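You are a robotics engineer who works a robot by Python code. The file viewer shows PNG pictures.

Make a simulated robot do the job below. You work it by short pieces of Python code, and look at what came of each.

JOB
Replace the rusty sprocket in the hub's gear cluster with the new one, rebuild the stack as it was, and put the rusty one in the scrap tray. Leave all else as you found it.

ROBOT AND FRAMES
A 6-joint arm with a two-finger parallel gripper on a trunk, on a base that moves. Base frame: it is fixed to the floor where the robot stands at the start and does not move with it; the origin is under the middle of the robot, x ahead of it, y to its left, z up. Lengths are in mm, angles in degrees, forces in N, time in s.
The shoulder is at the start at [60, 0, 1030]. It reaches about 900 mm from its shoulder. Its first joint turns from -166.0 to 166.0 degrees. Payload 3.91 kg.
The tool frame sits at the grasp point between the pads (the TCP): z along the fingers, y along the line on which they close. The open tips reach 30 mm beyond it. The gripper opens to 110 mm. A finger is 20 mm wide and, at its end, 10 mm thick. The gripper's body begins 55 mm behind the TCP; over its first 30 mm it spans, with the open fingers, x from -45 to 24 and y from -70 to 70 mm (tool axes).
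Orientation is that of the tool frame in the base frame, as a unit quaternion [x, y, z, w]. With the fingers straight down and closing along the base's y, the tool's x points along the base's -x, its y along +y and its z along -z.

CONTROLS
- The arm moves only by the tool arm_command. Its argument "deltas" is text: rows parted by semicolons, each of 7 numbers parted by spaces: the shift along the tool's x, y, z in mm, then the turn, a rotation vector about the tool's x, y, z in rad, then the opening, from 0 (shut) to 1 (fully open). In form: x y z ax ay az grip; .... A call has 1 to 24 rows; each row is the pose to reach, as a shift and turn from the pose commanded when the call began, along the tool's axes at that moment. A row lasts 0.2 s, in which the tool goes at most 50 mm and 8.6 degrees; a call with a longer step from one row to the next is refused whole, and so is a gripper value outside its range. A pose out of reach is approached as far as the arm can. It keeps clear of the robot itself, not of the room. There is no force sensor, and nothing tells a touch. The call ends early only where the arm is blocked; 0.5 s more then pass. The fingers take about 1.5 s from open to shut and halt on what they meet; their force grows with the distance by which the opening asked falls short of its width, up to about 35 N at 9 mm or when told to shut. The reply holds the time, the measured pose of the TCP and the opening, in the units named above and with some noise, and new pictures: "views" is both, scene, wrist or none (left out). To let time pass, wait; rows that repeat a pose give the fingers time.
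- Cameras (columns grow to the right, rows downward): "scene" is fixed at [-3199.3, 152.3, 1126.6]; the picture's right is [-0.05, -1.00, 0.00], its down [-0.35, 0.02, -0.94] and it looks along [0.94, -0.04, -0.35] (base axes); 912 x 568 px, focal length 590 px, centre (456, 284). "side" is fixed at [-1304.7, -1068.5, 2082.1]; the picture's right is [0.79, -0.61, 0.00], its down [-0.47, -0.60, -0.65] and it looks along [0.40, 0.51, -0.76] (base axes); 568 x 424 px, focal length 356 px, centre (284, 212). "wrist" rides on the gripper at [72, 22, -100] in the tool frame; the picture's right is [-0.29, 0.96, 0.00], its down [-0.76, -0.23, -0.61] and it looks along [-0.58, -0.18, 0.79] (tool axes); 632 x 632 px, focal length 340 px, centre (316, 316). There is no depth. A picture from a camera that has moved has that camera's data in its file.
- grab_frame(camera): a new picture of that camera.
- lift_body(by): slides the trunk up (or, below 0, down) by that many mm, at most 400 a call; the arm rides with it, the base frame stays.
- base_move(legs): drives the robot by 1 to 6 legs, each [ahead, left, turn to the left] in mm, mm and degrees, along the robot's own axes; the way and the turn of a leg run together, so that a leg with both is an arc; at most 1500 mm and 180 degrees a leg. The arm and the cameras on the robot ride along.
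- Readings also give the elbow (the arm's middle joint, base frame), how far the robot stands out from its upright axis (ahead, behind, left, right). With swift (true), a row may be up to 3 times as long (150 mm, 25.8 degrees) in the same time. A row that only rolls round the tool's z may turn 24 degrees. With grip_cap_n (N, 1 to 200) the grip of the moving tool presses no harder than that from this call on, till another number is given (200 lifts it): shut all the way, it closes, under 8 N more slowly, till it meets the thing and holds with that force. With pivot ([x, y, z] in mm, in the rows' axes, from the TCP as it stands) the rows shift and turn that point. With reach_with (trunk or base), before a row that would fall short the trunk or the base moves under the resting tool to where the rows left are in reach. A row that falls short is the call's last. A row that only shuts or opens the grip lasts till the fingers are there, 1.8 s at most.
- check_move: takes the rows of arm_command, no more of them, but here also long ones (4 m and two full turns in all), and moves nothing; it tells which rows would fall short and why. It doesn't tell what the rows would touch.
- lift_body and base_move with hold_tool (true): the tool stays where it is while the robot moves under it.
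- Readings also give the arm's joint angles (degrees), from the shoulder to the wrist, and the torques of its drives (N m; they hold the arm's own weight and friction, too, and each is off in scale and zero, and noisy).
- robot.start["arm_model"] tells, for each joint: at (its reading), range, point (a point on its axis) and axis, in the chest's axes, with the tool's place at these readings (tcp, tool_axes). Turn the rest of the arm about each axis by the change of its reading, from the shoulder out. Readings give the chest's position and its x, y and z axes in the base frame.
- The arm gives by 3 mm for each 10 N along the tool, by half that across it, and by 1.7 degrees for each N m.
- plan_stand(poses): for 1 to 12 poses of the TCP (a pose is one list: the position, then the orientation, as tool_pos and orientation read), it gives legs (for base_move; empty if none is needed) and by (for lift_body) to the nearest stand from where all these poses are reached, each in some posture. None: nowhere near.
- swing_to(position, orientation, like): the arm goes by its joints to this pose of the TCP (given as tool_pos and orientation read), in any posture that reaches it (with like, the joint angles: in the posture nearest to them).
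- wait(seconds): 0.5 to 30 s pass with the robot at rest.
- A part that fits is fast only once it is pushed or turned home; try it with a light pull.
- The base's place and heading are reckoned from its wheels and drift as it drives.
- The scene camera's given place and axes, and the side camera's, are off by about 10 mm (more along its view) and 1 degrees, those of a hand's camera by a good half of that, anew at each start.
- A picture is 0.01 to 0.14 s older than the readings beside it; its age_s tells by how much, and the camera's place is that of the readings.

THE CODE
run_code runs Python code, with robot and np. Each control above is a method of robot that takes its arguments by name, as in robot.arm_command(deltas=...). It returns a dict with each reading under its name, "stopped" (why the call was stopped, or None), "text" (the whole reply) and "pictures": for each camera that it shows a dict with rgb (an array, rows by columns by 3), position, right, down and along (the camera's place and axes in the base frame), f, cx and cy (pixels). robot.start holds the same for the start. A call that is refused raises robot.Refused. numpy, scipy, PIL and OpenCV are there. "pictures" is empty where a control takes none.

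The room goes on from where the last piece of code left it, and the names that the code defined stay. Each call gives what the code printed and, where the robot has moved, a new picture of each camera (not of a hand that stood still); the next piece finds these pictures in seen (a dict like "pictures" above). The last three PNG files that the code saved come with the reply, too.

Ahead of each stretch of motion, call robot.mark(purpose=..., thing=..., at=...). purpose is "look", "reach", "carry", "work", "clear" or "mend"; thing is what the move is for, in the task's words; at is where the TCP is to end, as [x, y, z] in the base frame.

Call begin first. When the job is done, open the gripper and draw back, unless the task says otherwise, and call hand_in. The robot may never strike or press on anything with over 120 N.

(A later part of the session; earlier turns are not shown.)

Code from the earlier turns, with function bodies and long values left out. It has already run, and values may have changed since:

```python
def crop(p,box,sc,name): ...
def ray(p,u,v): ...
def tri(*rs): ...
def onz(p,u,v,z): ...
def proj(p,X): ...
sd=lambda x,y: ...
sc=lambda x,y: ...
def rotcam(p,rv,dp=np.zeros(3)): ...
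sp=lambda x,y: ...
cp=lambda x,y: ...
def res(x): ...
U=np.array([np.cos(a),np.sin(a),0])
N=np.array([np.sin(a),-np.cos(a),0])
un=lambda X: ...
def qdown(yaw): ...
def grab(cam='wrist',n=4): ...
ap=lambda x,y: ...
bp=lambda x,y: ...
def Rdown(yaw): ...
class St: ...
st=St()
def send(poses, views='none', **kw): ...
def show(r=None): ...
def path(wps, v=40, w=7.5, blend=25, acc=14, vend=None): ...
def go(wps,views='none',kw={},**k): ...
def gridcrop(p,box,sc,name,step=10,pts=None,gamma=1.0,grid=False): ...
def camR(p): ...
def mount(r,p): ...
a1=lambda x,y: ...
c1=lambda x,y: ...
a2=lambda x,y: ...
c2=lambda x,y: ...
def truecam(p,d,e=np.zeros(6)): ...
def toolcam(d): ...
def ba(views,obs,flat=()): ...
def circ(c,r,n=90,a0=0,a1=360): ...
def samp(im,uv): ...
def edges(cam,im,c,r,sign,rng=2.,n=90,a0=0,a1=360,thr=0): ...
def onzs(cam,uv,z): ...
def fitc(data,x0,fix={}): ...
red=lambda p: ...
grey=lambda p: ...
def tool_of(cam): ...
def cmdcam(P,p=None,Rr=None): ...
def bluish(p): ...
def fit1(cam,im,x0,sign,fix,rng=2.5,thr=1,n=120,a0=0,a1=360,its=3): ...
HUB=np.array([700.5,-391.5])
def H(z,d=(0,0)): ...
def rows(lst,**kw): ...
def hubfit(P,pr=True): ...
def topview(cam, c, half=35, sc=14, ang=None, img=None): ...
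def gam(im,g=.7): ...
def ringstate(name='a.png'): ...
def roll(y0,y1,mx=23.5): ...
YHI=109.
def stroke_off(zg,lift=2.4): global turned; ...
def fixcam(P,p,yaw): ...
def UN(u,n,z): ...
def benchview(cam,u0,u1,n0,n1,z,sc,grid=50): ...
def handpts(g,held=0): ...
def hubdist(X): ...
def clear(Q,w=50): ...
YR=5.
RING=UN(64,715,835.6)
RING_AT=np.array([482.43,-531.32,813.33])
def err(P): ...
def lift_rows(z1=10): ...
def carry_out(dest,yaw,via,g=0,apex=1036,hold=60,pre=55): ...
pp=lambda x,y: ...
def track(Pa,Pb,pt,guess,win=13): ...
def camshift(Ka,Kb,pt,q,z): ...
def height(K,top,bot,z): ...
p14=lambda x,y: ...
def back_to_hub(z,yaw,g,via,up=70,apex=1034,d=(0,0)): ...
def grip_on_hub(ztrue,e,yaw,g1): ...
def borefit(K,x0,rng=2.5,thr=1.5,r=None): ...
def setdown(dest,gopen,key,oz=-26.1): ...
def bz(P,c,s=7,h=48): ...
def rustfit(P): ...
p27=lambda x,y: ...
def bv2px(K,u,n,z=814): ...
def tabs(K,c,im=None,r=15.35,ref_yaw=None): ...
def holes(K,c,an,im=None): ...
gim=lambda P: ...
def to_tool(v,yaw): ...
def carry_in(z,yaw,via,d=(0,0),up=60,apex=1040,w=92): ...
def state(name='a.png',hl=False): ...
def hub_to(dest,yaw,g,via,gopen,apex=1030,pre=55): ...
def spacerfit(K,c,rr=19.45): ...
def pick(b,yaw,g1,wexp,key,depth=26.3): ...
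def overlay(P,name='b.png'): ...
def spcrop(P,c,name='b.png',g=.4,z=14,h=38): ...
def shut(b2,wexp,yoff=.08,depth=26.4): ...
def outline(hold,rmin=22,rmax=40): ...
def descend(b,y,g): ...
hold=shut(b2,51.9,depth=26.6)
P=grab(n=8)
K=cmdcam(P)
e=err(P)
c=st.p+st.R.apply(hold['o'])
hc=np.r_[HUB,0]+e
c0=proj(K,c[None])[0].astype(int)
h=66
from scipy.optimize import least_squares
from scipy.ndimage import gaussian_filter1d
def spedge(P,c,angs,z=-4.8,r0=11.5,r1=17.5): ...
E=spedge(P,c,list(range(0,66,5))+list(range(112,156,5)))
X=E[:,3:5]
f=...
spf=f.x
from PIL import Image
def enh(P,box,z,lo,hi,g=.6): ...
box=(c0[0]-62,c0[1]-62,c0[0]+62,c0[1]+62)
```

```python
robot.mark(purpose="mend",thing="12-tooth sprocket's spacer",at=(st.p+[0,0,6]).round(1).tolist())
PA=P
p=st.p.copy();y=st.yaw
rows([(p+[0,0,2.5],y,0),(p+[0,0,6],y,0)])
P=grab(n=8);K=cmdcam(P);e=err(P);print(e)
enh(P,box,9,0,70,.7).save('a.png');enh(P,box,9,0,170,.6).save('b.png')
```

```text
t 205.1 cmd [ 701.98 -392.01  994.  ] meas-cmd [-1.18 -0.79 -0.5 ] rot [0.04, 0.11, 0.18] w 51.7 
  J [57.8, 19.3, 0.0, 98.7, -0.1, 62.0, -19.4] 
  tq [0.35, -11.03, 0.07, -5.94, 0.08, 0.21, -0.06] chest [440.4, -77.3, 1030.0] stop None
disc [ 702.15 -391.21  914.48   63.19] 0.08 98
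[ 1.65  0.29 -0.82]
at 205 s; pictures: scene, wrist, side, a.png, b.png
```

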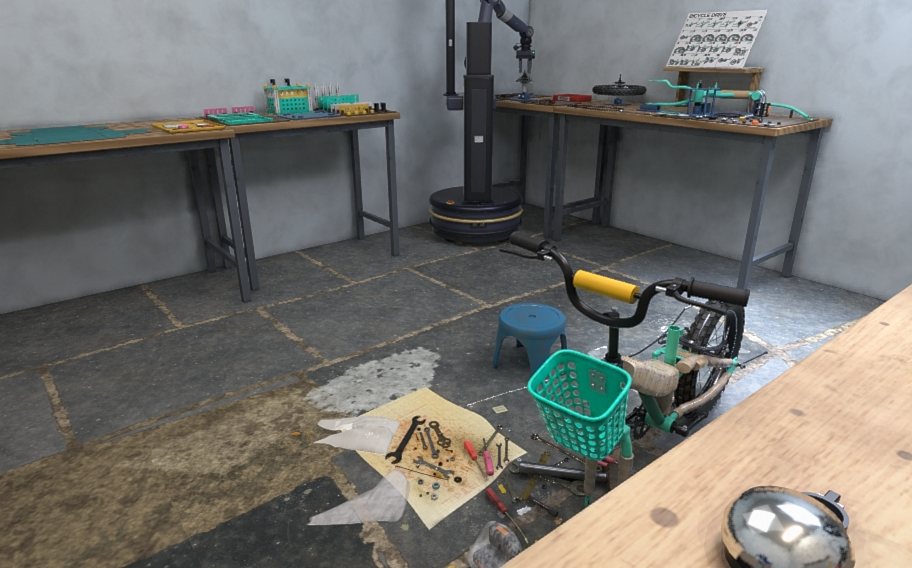

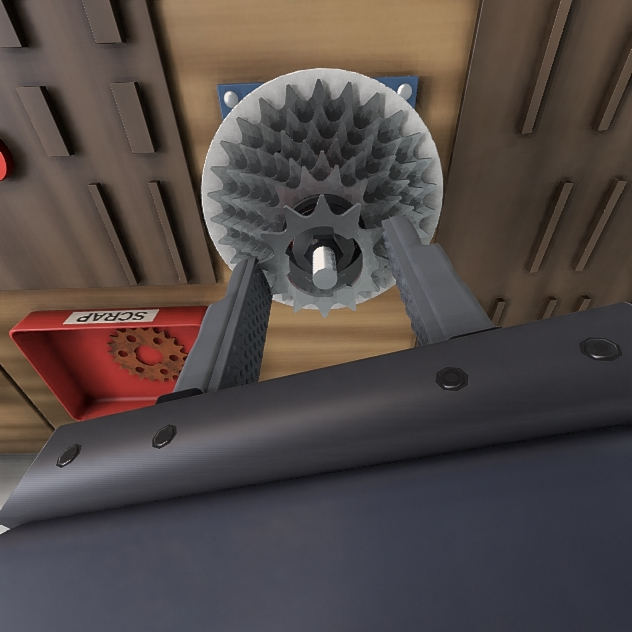

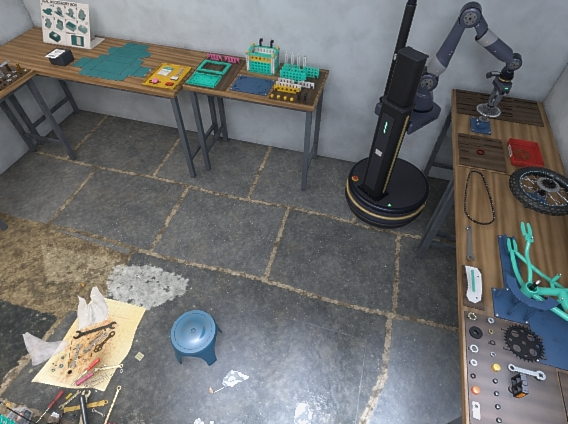

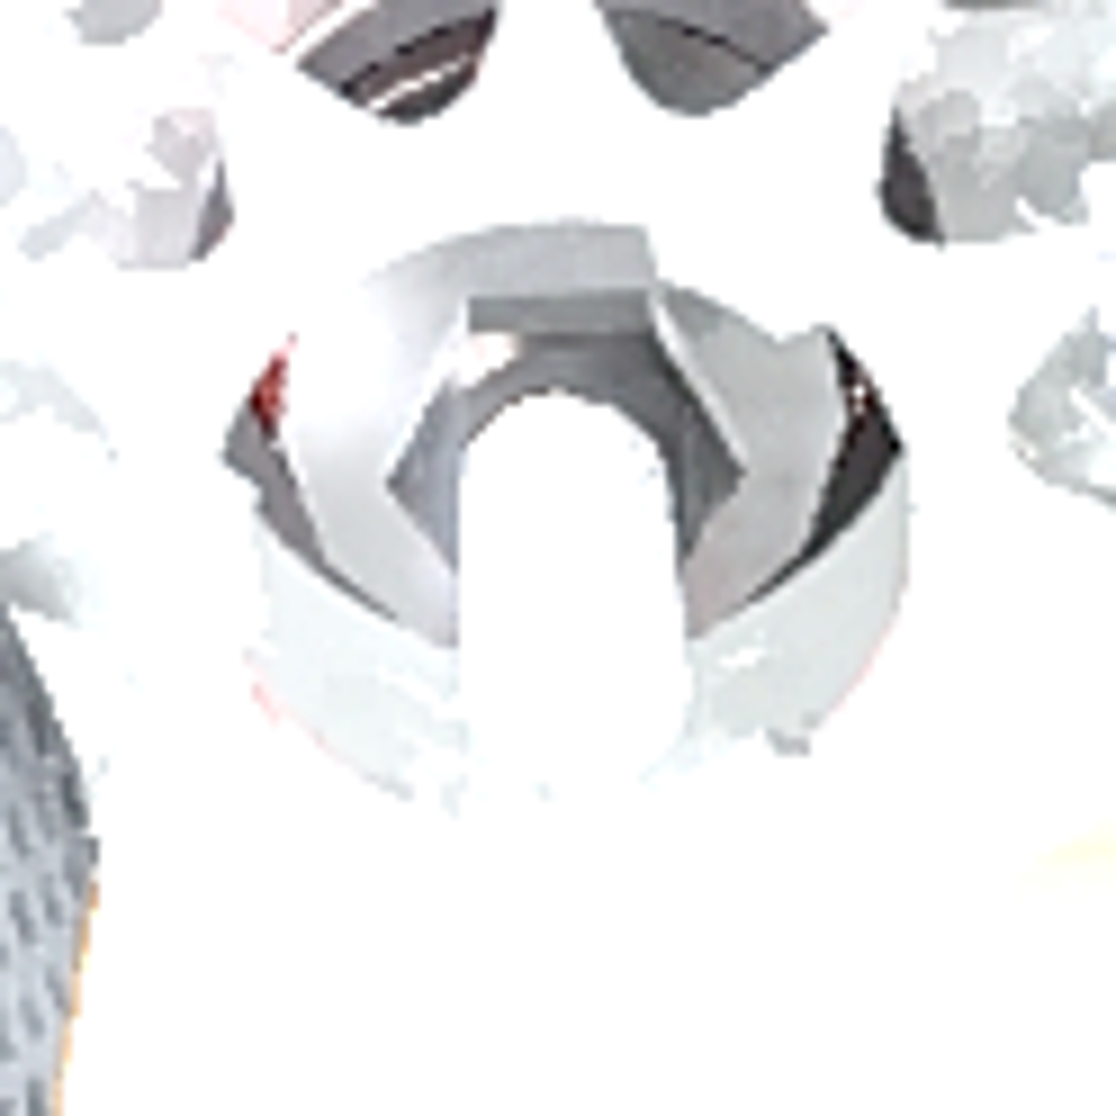

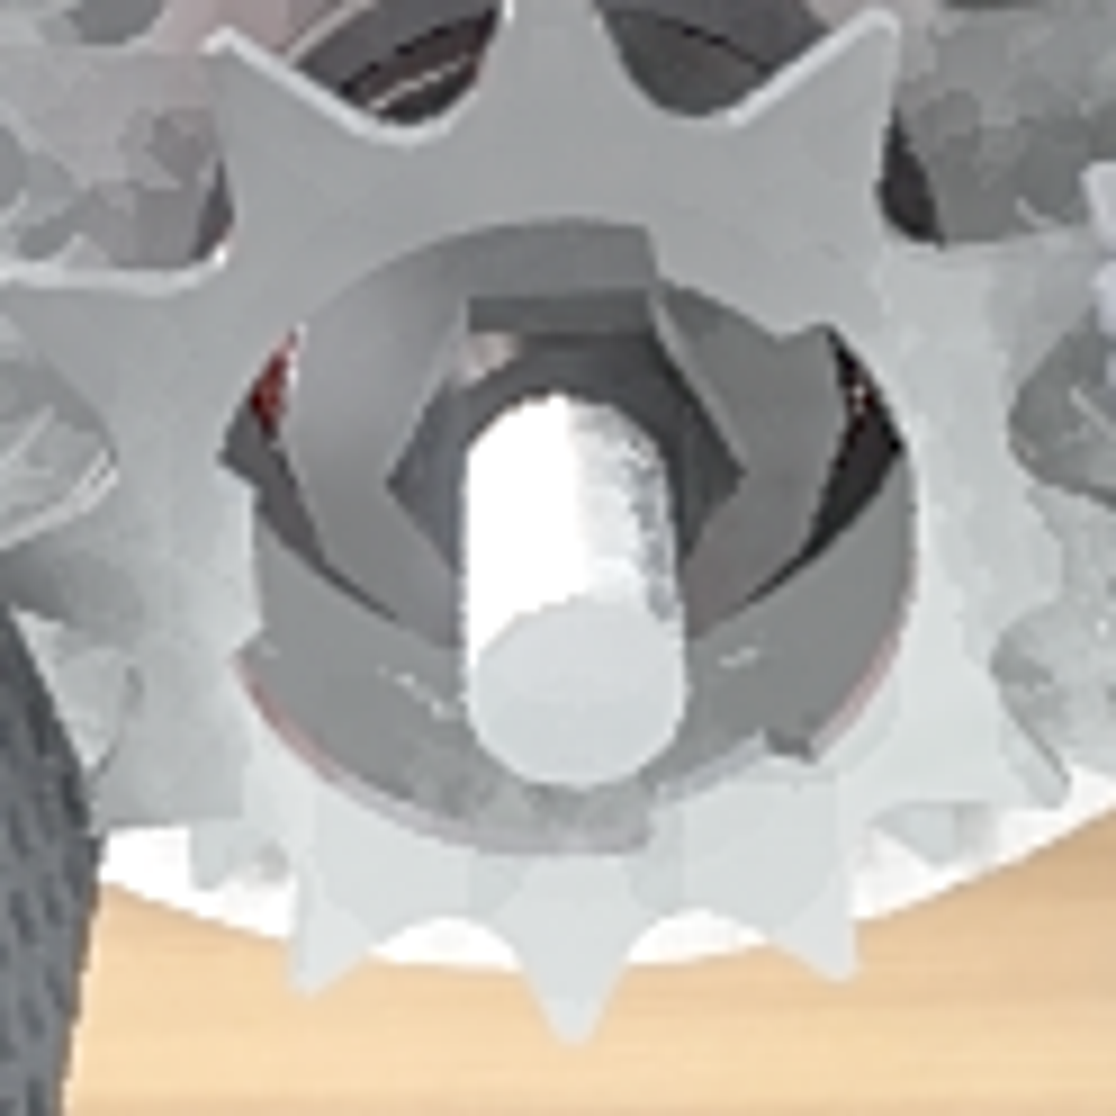

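```python
hc=np.r_[HUB,0]+e
bx=(262,170,386,294)
gridcrop(P,bx,9,'a.png',gamma=.45)
gridcrop(P,bx,9,'b.png',gamma=.45,pts=[((0,255,0),proj(K,circ(hc+[0,0,946.4],15.6,90))),((255,0,0),proj(K,circ(hc+[0,0,945],19.5,90))),((255,255,0),proj(K,circ(hc+[0,0,942],19.5,90))),((0,128,255),proj(K,circ(hc+[0,0,945],16.3,90)))])
```

```text
at 205 s; pictures: a.png, b.png
```

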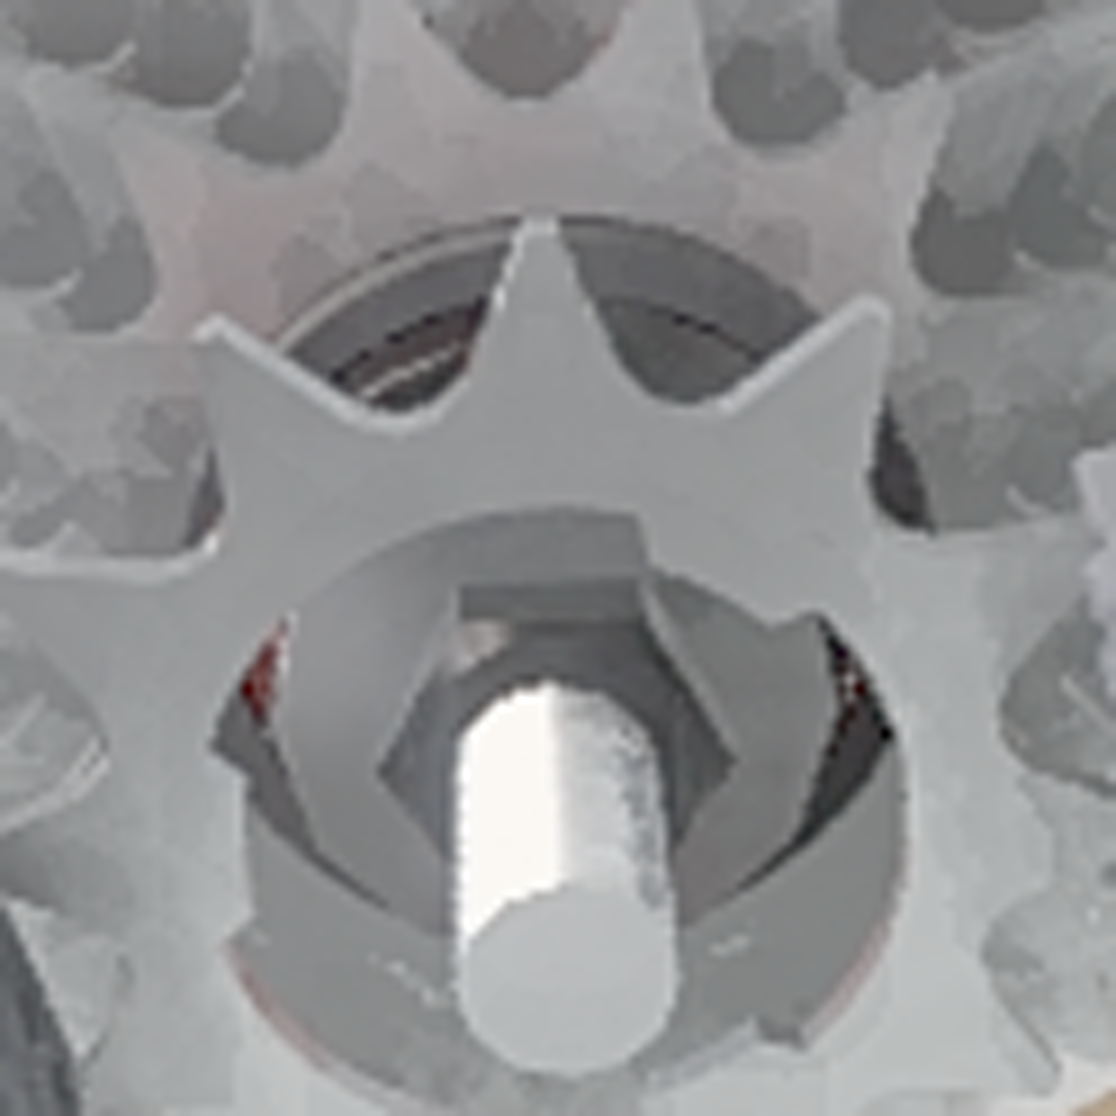

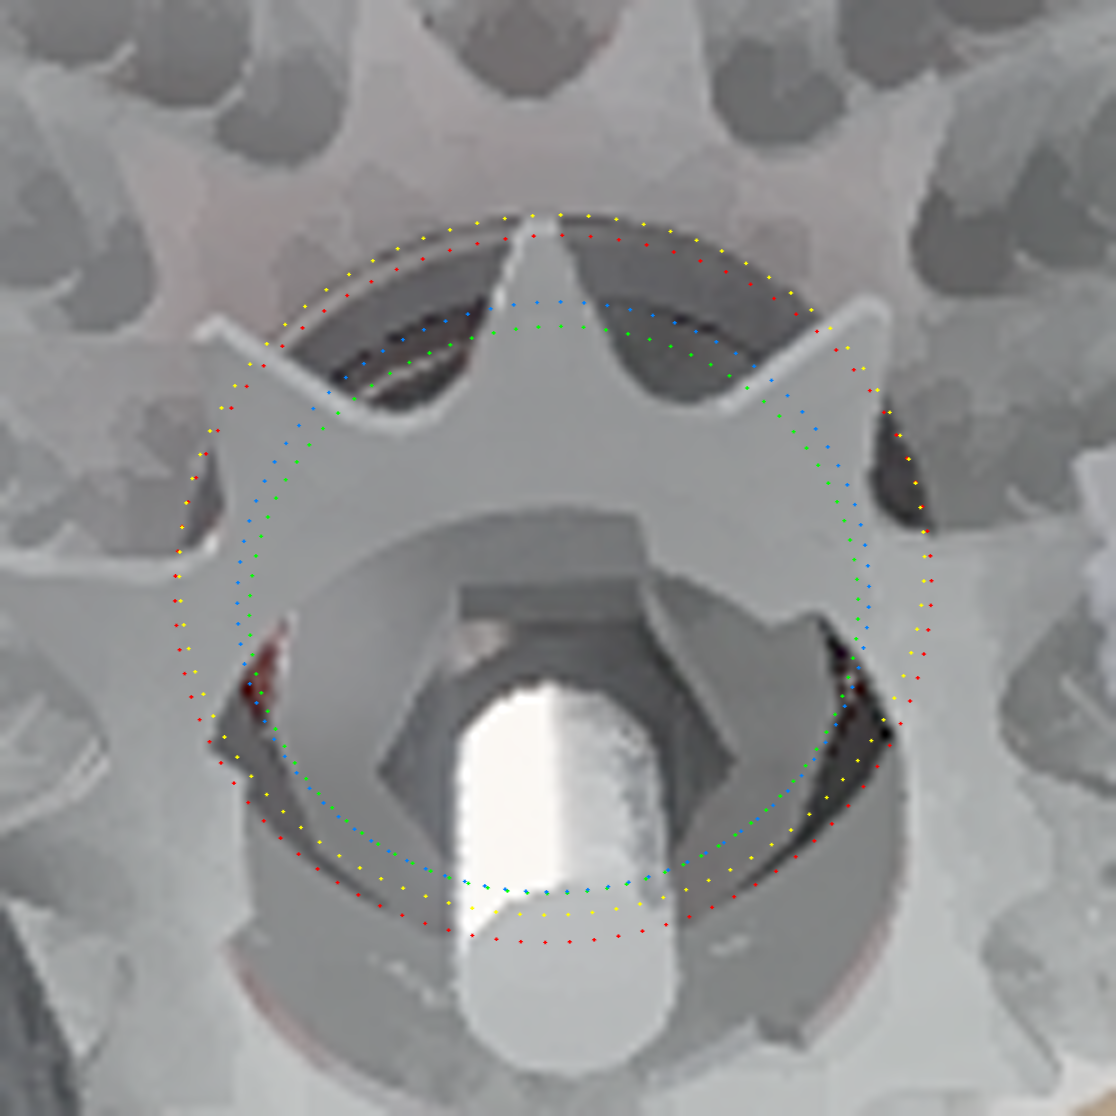

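```python
robot.mark(purpose="carry",thing="12-tooth sprocket",at=[702.1,-391.5,972.3])
p=st.p.copy();y=st.yaw
rows([(p+[.1,.4,-4],y,0),(p+[.1,.5,-10],y,0),(p+[.1,.5,-14.5],y,0),(p+[.1,.5,-17.5],y,0)])
r=state()
```

```text
t 206.4 cmd [ 702.08 -391.51  976.5 ] meas-cmd [-0.58 -0.19  0.9 ] rot [-0.07, 0.15, 0.18] w 51.7 
  J [57.6, 20.9, 0.0, 100.2, -0.1, 59.0, -19.2] 
  tq [0.47, -10.71, 0.22, -5.72, 0.24, 0.13, -0.13] chest [440.4, -77.3, 1030.0] stop None
disc [ 701.71 -391.56  914.24   63.19] 0.08 101
part minus hub [0.49 0.06] top z 951.40 e [ 1.21 -0.06 -1.06]
at 206 s; pictures: scene, wrist, side, a.png
```

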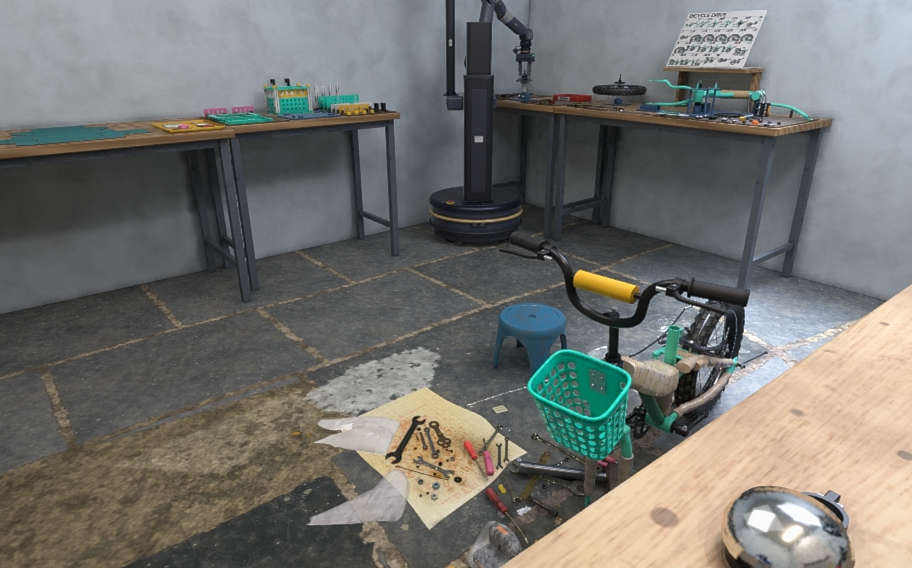

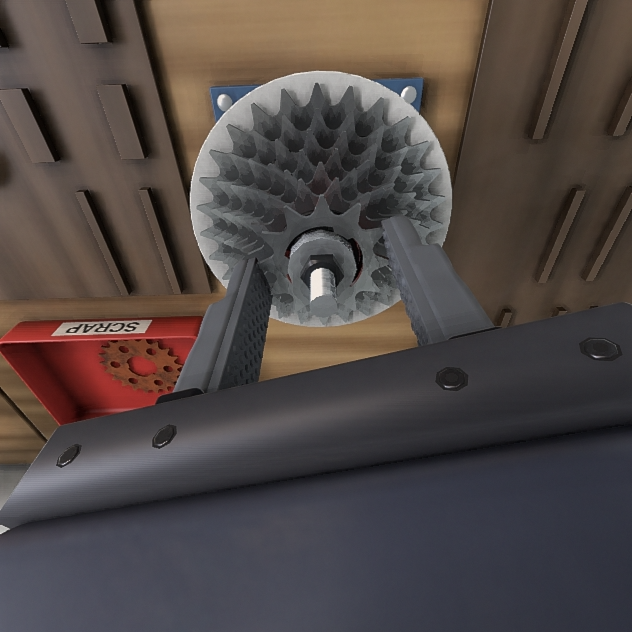

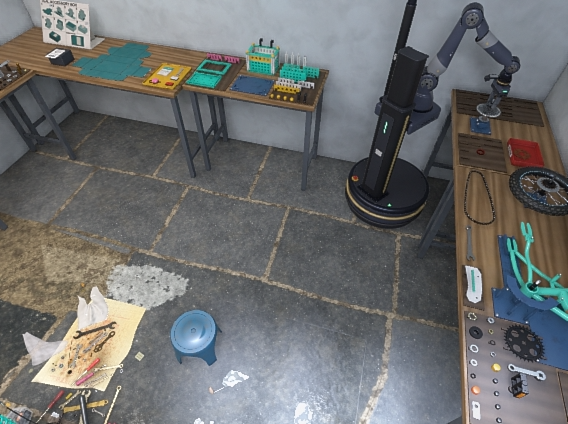

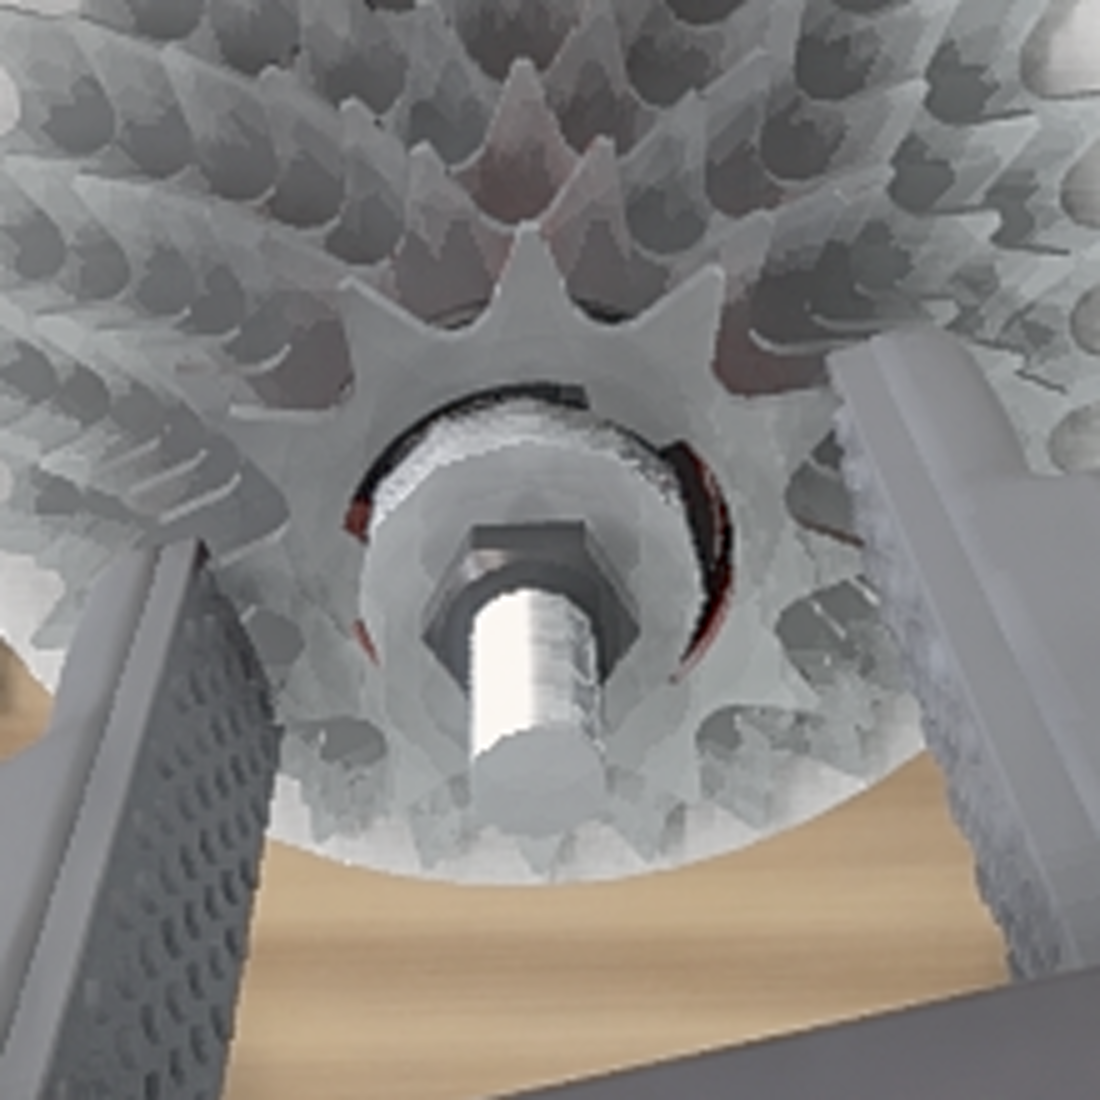

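```python
p=st.p.copy();y=st.yaw
rows([(p+[-.35,0,-1.5],y,0),(p+[-.4,0,-3.2],y,0),(p+[-.4,0,-4.5],y,0)])
r=state()
```

```text
t 207.3 cmd [ 701.68 -391.51  972.  ] meas-cmd [-0.08  1.21 -0.1 ] rot [-0.03, 0.25, 0.18] w 51.7 
  J [57.5, 21.2, 0.0, 100.7, -0.2, 58.1, -19.1] 
  tq [-0.36, -11.21, 0.22, -5.02, 0.5, 0.19, -0.05] chest [440.3, -77.5, 1030.0] stop None
disc [ 701.83 -392.07  914.26   63.19] 0.09 101
part minus hub [-0.03  0.57] top z 946.88 e [ 1.33 -0.57 -1.04]
at 207 s; pictures: scene, wrist, side, a.png
```

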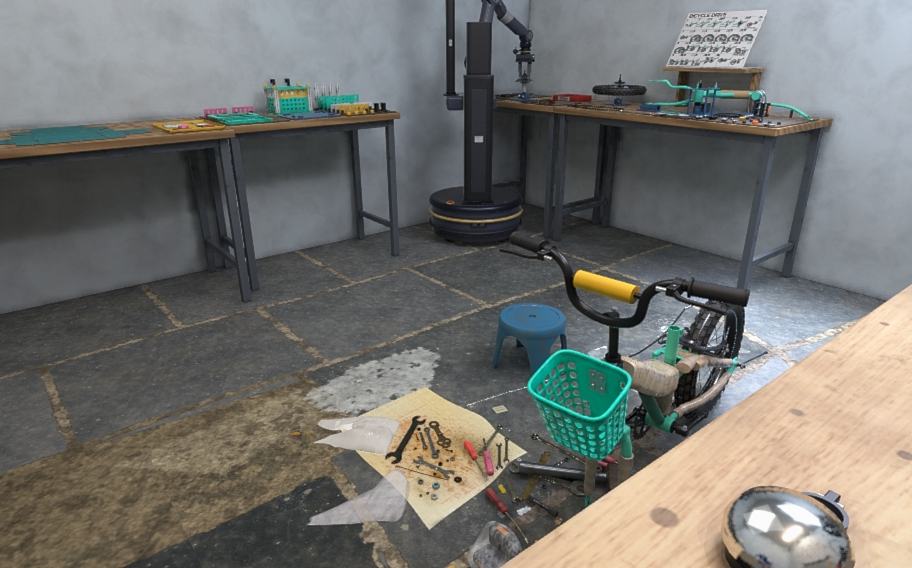

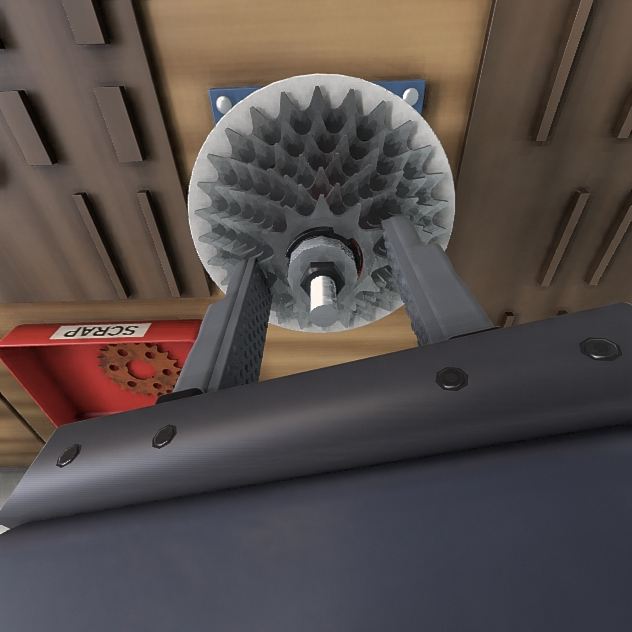

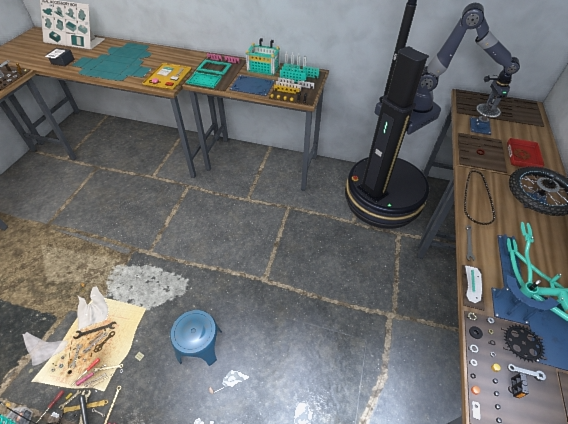

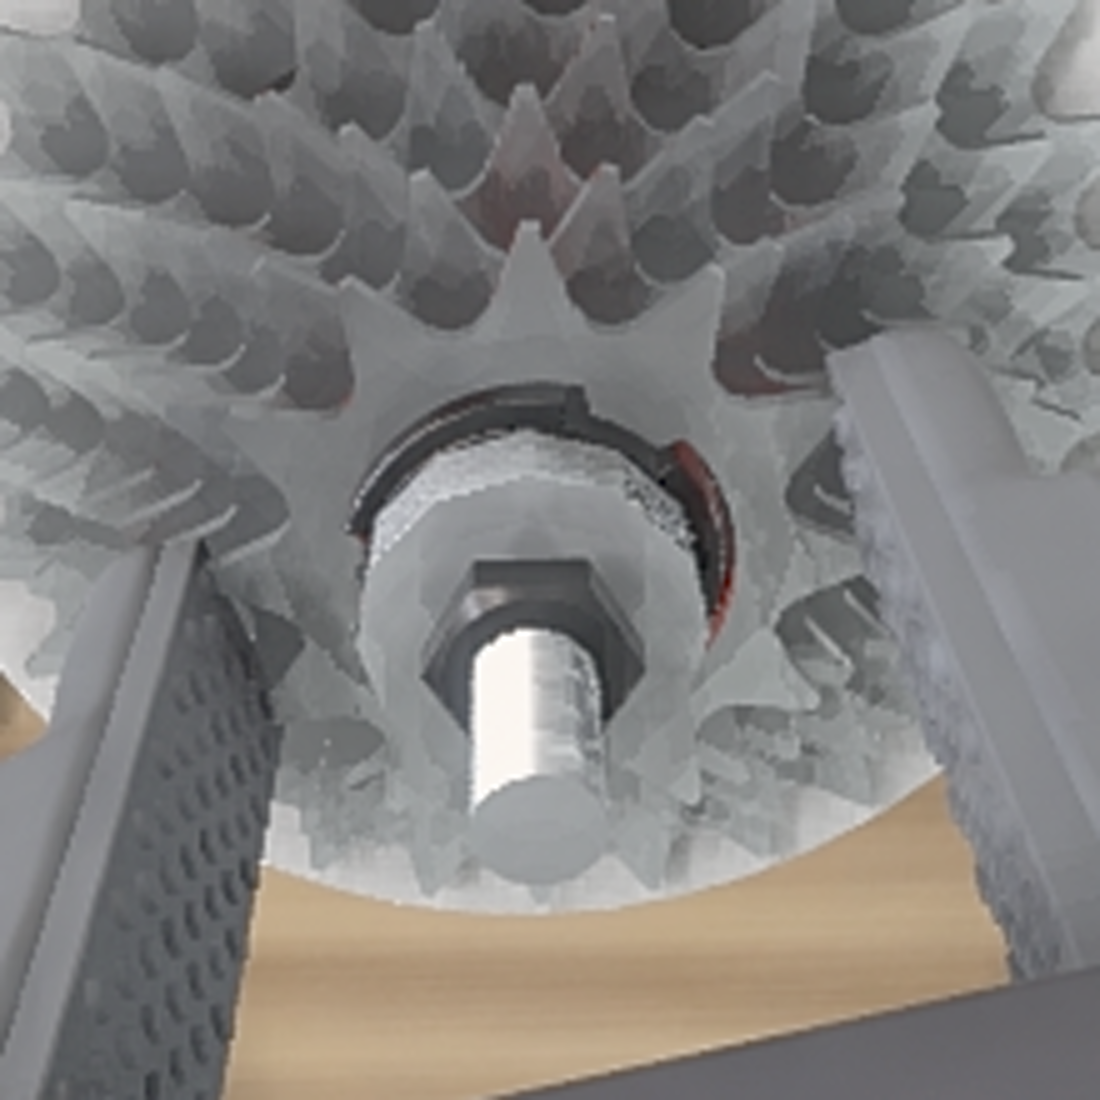

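```python
robot.mark(purpose="clear",thing="12-tooth sprocket",at=st.p.round(1).tolist())
rows([(st.p.copy(),st.yaw,63)])
P=grab(n=4);gridcrop(P,(216,150,436,370),5,'b.png',gamma=.6);P12=P;K12=cmdcam(P);e12=err(P);hold12=hold
print(RING_AT,RING,YR)
dest=np.r_[RING[:2],813.3+56]
robot.mark(purpose="reach",thing="lock ring",at=np.r_[RING[:2],836.5].round(1).tolist())
hub_to(dest,YR,58,UN(150,722,1015),63)
P=grab(n=4);K=cmdcam(P)
f2,e_,uv2=fit1(K,red(P),[*RING[:2],813.3,20],-1,{3:19.94});print(f2,e_,len(uv2))
c0=proj(K,f2[None,:3])[0].astype(int)
gridcrop(P,(c0[0]-110,c0[1]-110,c0[0]+110,c0[1]+110),5,'a.png',gamma=.6,pts=[((0,255,0),uv2)])
```

```text
t 208.0 cmd [ 701.68 -391.51  972.  ] meas-cmd [0.32 1.11 0.1 ] rot [-0.03, 0.25, 0.18] w 62.8 
  J [57.5, 21.3, 0.0, 100.6, -0.2, 58.2, -19.1] 
  tq [0.52, -11.73, 0.29, -5.54, 0.13, 0.23, -0.09] chest [440.4, -77.3, 1030.0] stop None
disc [ 701.49 -391.95  914.07   63.19] 0.08 101
[ 482.43 -531.32  813.33] [ 481.93 -532.04  835.6 ] 5.0
14 clear [ 94  30 370]
t 211.3 cmd [ 481.93 -532.04  869.3 ] meas-cmd [-0.73 -1.56  0.3 ] rot [0.12, -0.11, -0.07] w 58.8 
  J [92.5, 42.6, 0.0, 88.7, 0.2, 48.7, -97.5] 
  tq [0.29, -17.52, 0.23, -4.48, 0.07, 0.16, -0.01] chest [439.9, -77.8, 1030.0] stop None
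[ 481.89 -530.37  814.12   19.94] 0.07745450458363301 120
at 211 s; pictures: scene, wrist, side, b.png, a.png
```

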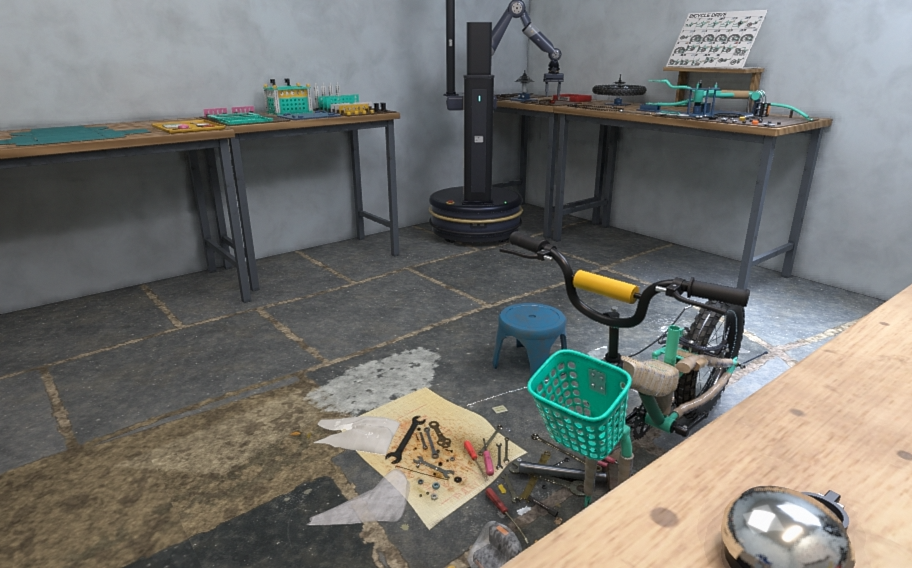

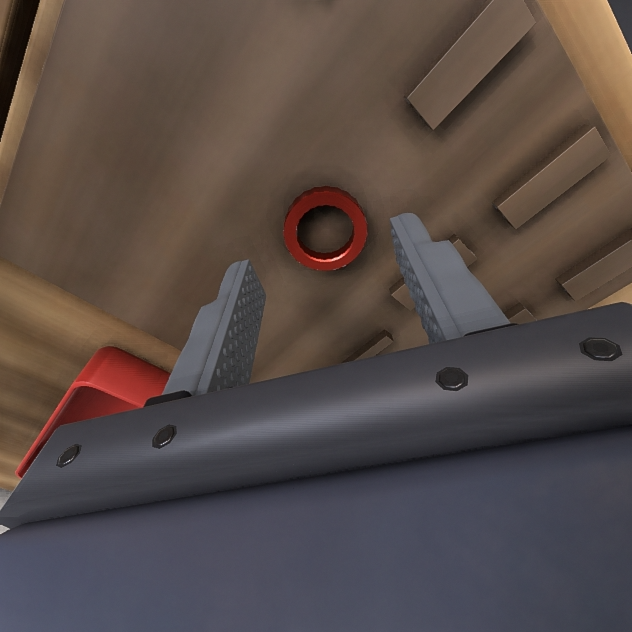

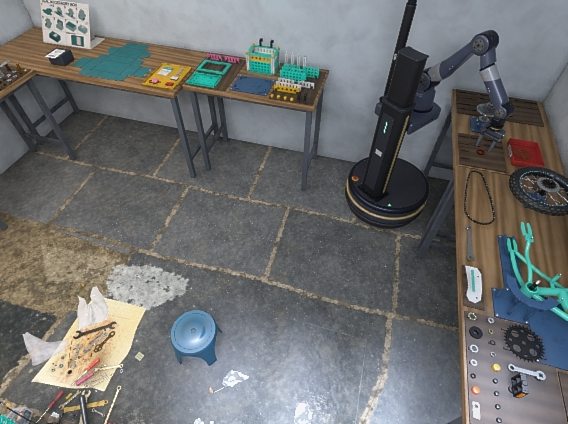

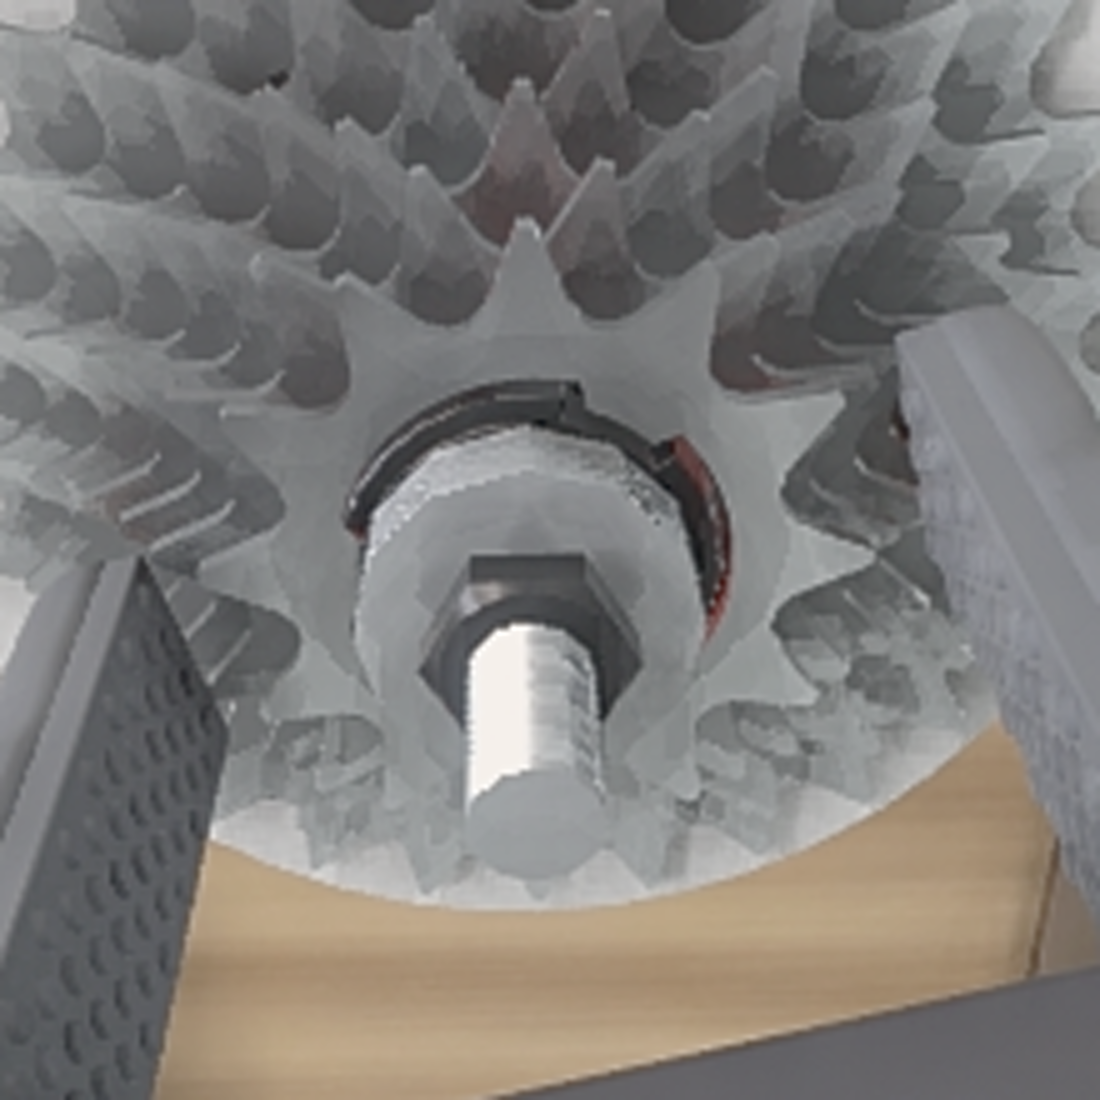

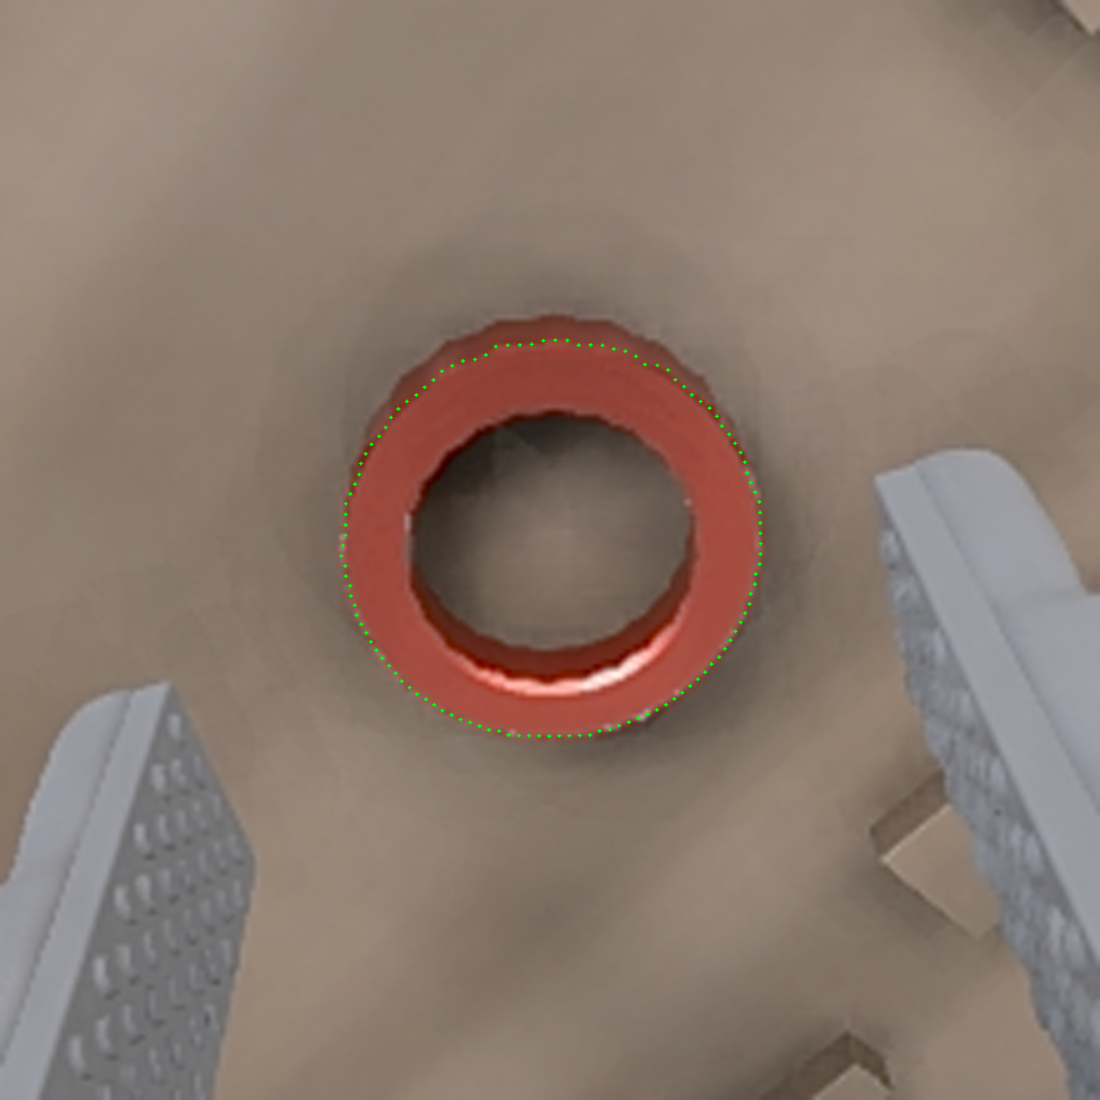

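```python
def ringfit(P,x0,rng=None):
    K=cmdcam(P);f2,e_,uv2=fit1(K,red(P),[*x0,20],-1,{3:19.94});return f2[:3],e_,uv2
G=np.r_[f2[:2],837.6];p0=st.p.copy()
rows([(np.r_[G[:2],p0[2]-9],YR,54),(np.r_[G[:2],G[2]+7],YR,51),(G,YR,49)])
P=grab(n=4);rb,e_,uv2=ringfit(P,f2[:3]);t=to_tool(rb-st.p,st.yaw);print(rb,t,e_,len(uv2))
assert e_<.2 and np.linalg.norm(t[:2])<2.5
G=st.p+st.R.apply([t[0],t[1]-.08,np.clip(t[2]-23.7,-1,.6)])
rows([(G,YR,45.5),(G,YR,0)])
P=grab(n=4);rb,e_,uv2=ringfit(P,rb);t=to_tool(rb-st.p,st.yaw);print(rb,t,e_,len(uv2))
hold=dict(o=t,an=0,P=P)
gridcrop(P,(216,150,436,370),5,'a.png',gamma=.7,pts=[((0,255,0),uv2)])
```

```text
t 212.5 cmd [ 481.89 -530.37  837.6 ] meas-cmd [-0.39 -1.93 -1.  ] rot [0.23, -0.1, 0.39] w 48.6 
  J [92.6, 46.3, 0.0, 89.4, 0.3, 44.4, -98.1] 
  tq [0.12, -17.78, 0.26, -4.28, 0.02, 0.21, -0.05] chest [439.9, -77.8, 1030.0] stop None
[ 481.92 -530.61  814.76] [-0.   -0.24 22.84] 0.09182817914524932 120
t 213.7 cmd [ 481.92 -530.69  838.46] meas-cmd [ 0.18 -0.41 -0.96] rot [0.34, 0.13, 0.5] w 39.7 
  J [92.3, 46.3, 0.0, 89.3, -0.4, 44.7, -97.4] 
  tq [0.1, -17.48, 0.14, -4.55, 0.01, 0.19, -0.03] chest [439.2, -77.1, 1031.0] stop None
[ 481.3  -530.67  815.14] [ 0.62  0.08 23.32] 0.0884642116383123 120
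at 214 s; pictures: scene, wrist, side, a.png
```

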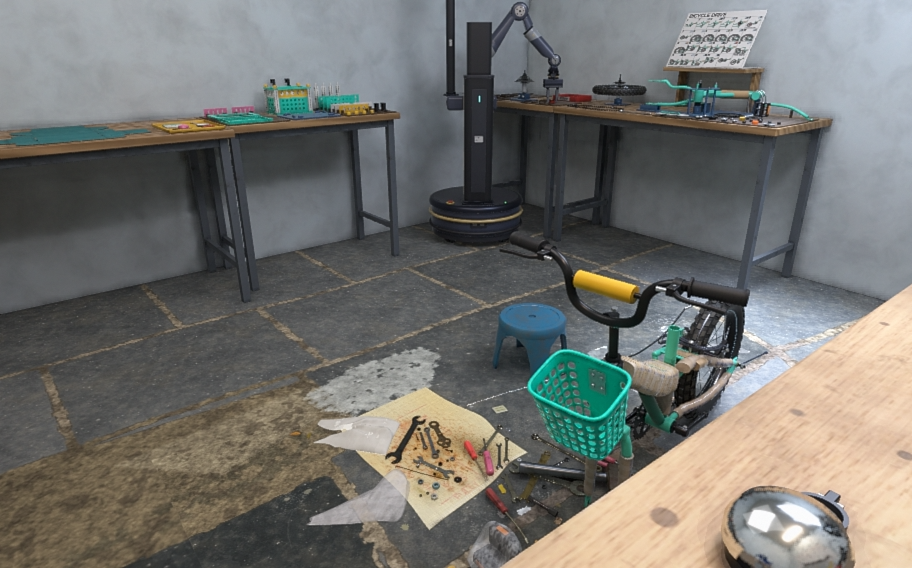

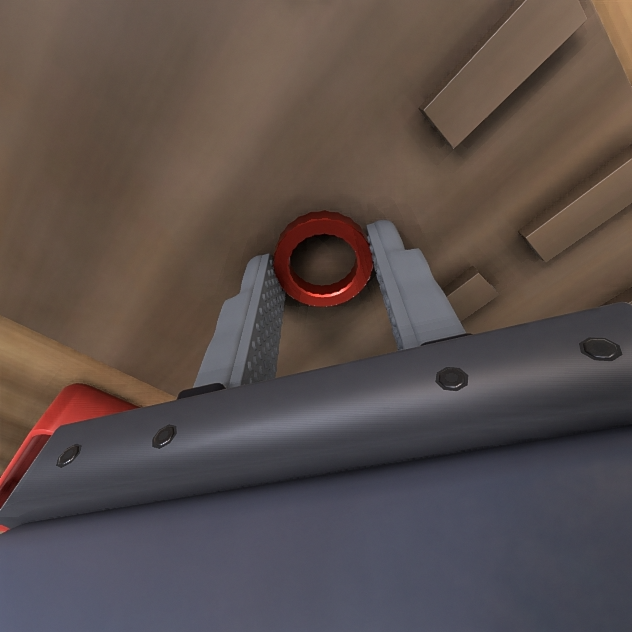

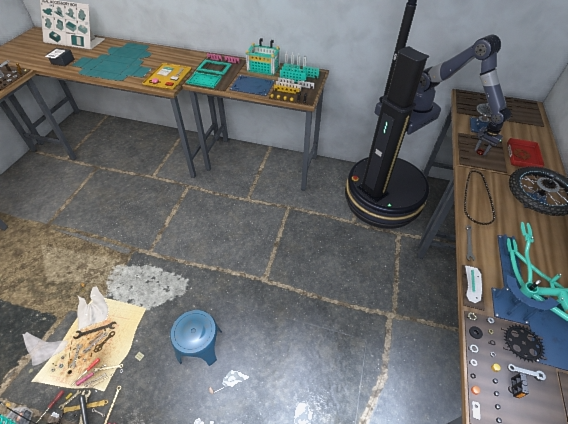

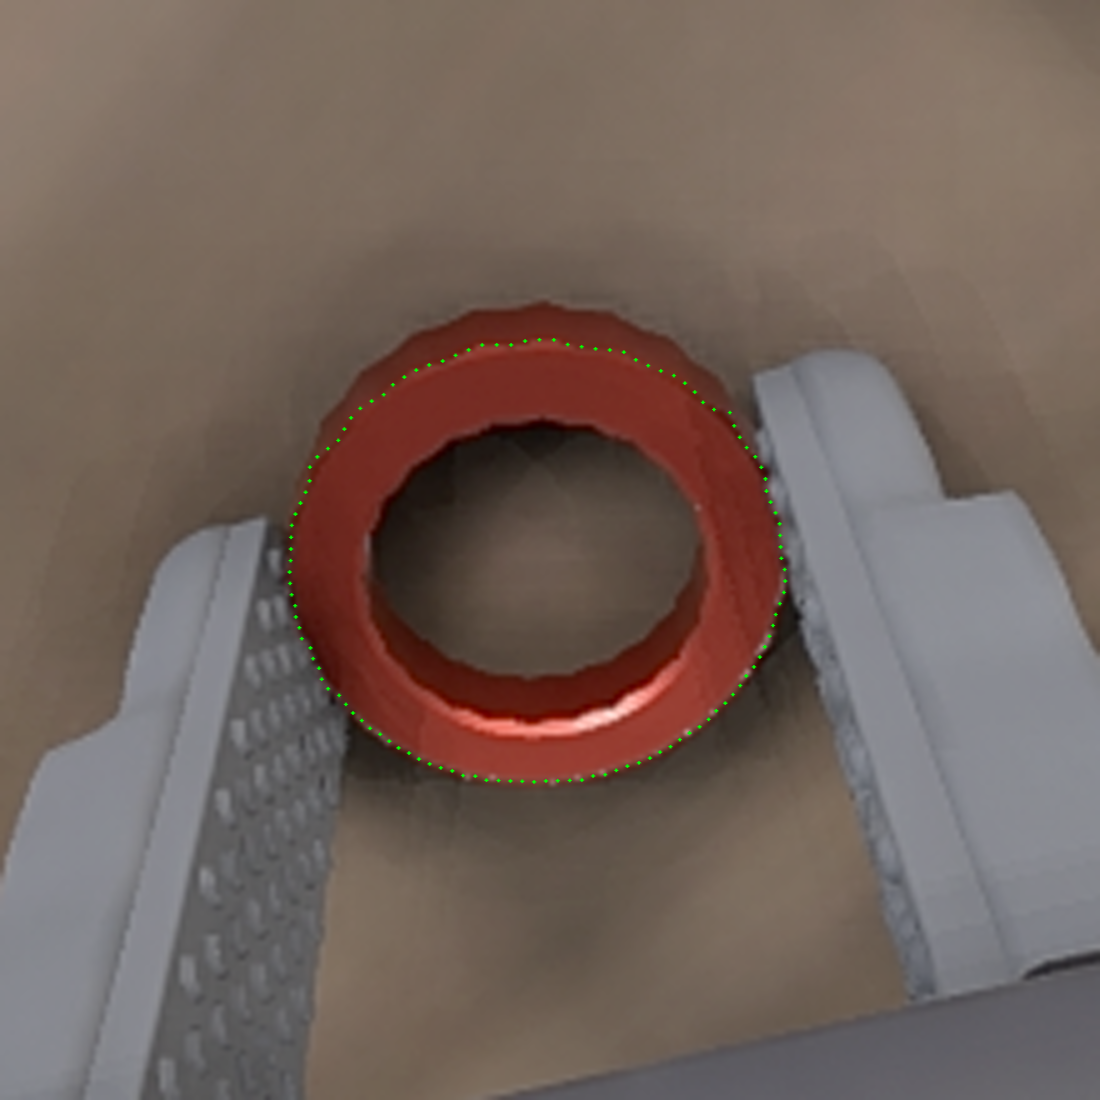

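```python
robot.mark(purpose="carry",thing="lock ring",at=H(982).round(1).tolist())
E0=np.array([.8,-.3])
d=E0-Rdown(YHI).apply(hold['o'])[:2];print(d)
p=st.p.copy()
wp=[(p+[0,0,60],YR+8,0),(UN(150,722,1015),YR+58,0),(H(1042,d),YHI-6,0),(H(988.6,d),YHI,0)]
k=dict(blend=[30,70,13],w=8.3,acc=9,v=36)
Q=path(wp,**k);print(len(Q),'clear',np.min(clear(Q[:-3],50),0));print(np.array([np.r_[q[:3]-H(0),q[3]] for q in Q[-7:]]))
go(wp,**k)
r=state();P=r[0]
rb,e_,uv2=ringfit(P,st.p+st.R.apply(hold['o']));print('in hand',to_tool(rb-st.p,st.yaw),e_)
```

```text
[0.67 0.31]
18 clear [101  24 293]
[[ -74.43  -48.23 1028.15   82.48]
 [ -45.53  -29.55 1033.48   90.38]
 [ -16.62  -10.87 1038.81   98.27]
 [   0.67    0.31 1027.78  104.6 ]
 [   0.67    0.31 1006.01  107.04]
 [   0.67    0.31  992.95  108.51]
 [   0.67    0.31  988.6   109.  ]]
t 217.6 cmd [ 701.17 -391.19  988.6 ] meas-cmd [-0.87 -0.31  0.2 ] rot [0.16, 0.03, 0.22] w 39.7 
  J [57.8, 19.7, 0.0, 99.4, 0.1, 61.1, -166.8] 
  tq [0.94, -11.9, 0.17, -5.5, 0.15, 0.05, -0.08] chest [439.7, -76.6, 1031.0] stop None
disc [ 700.78 -391.07  914.35   63.19] 0.09 101
part minus hub [ 0.52 -0.73] top z 966.23 e [ 0.28  0.43 -0.95]
in hand [ 0.47  0.09 23.8 ] 0.10830420130800533
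at 218 s; pictures: scene, wrist, side, a.png
```

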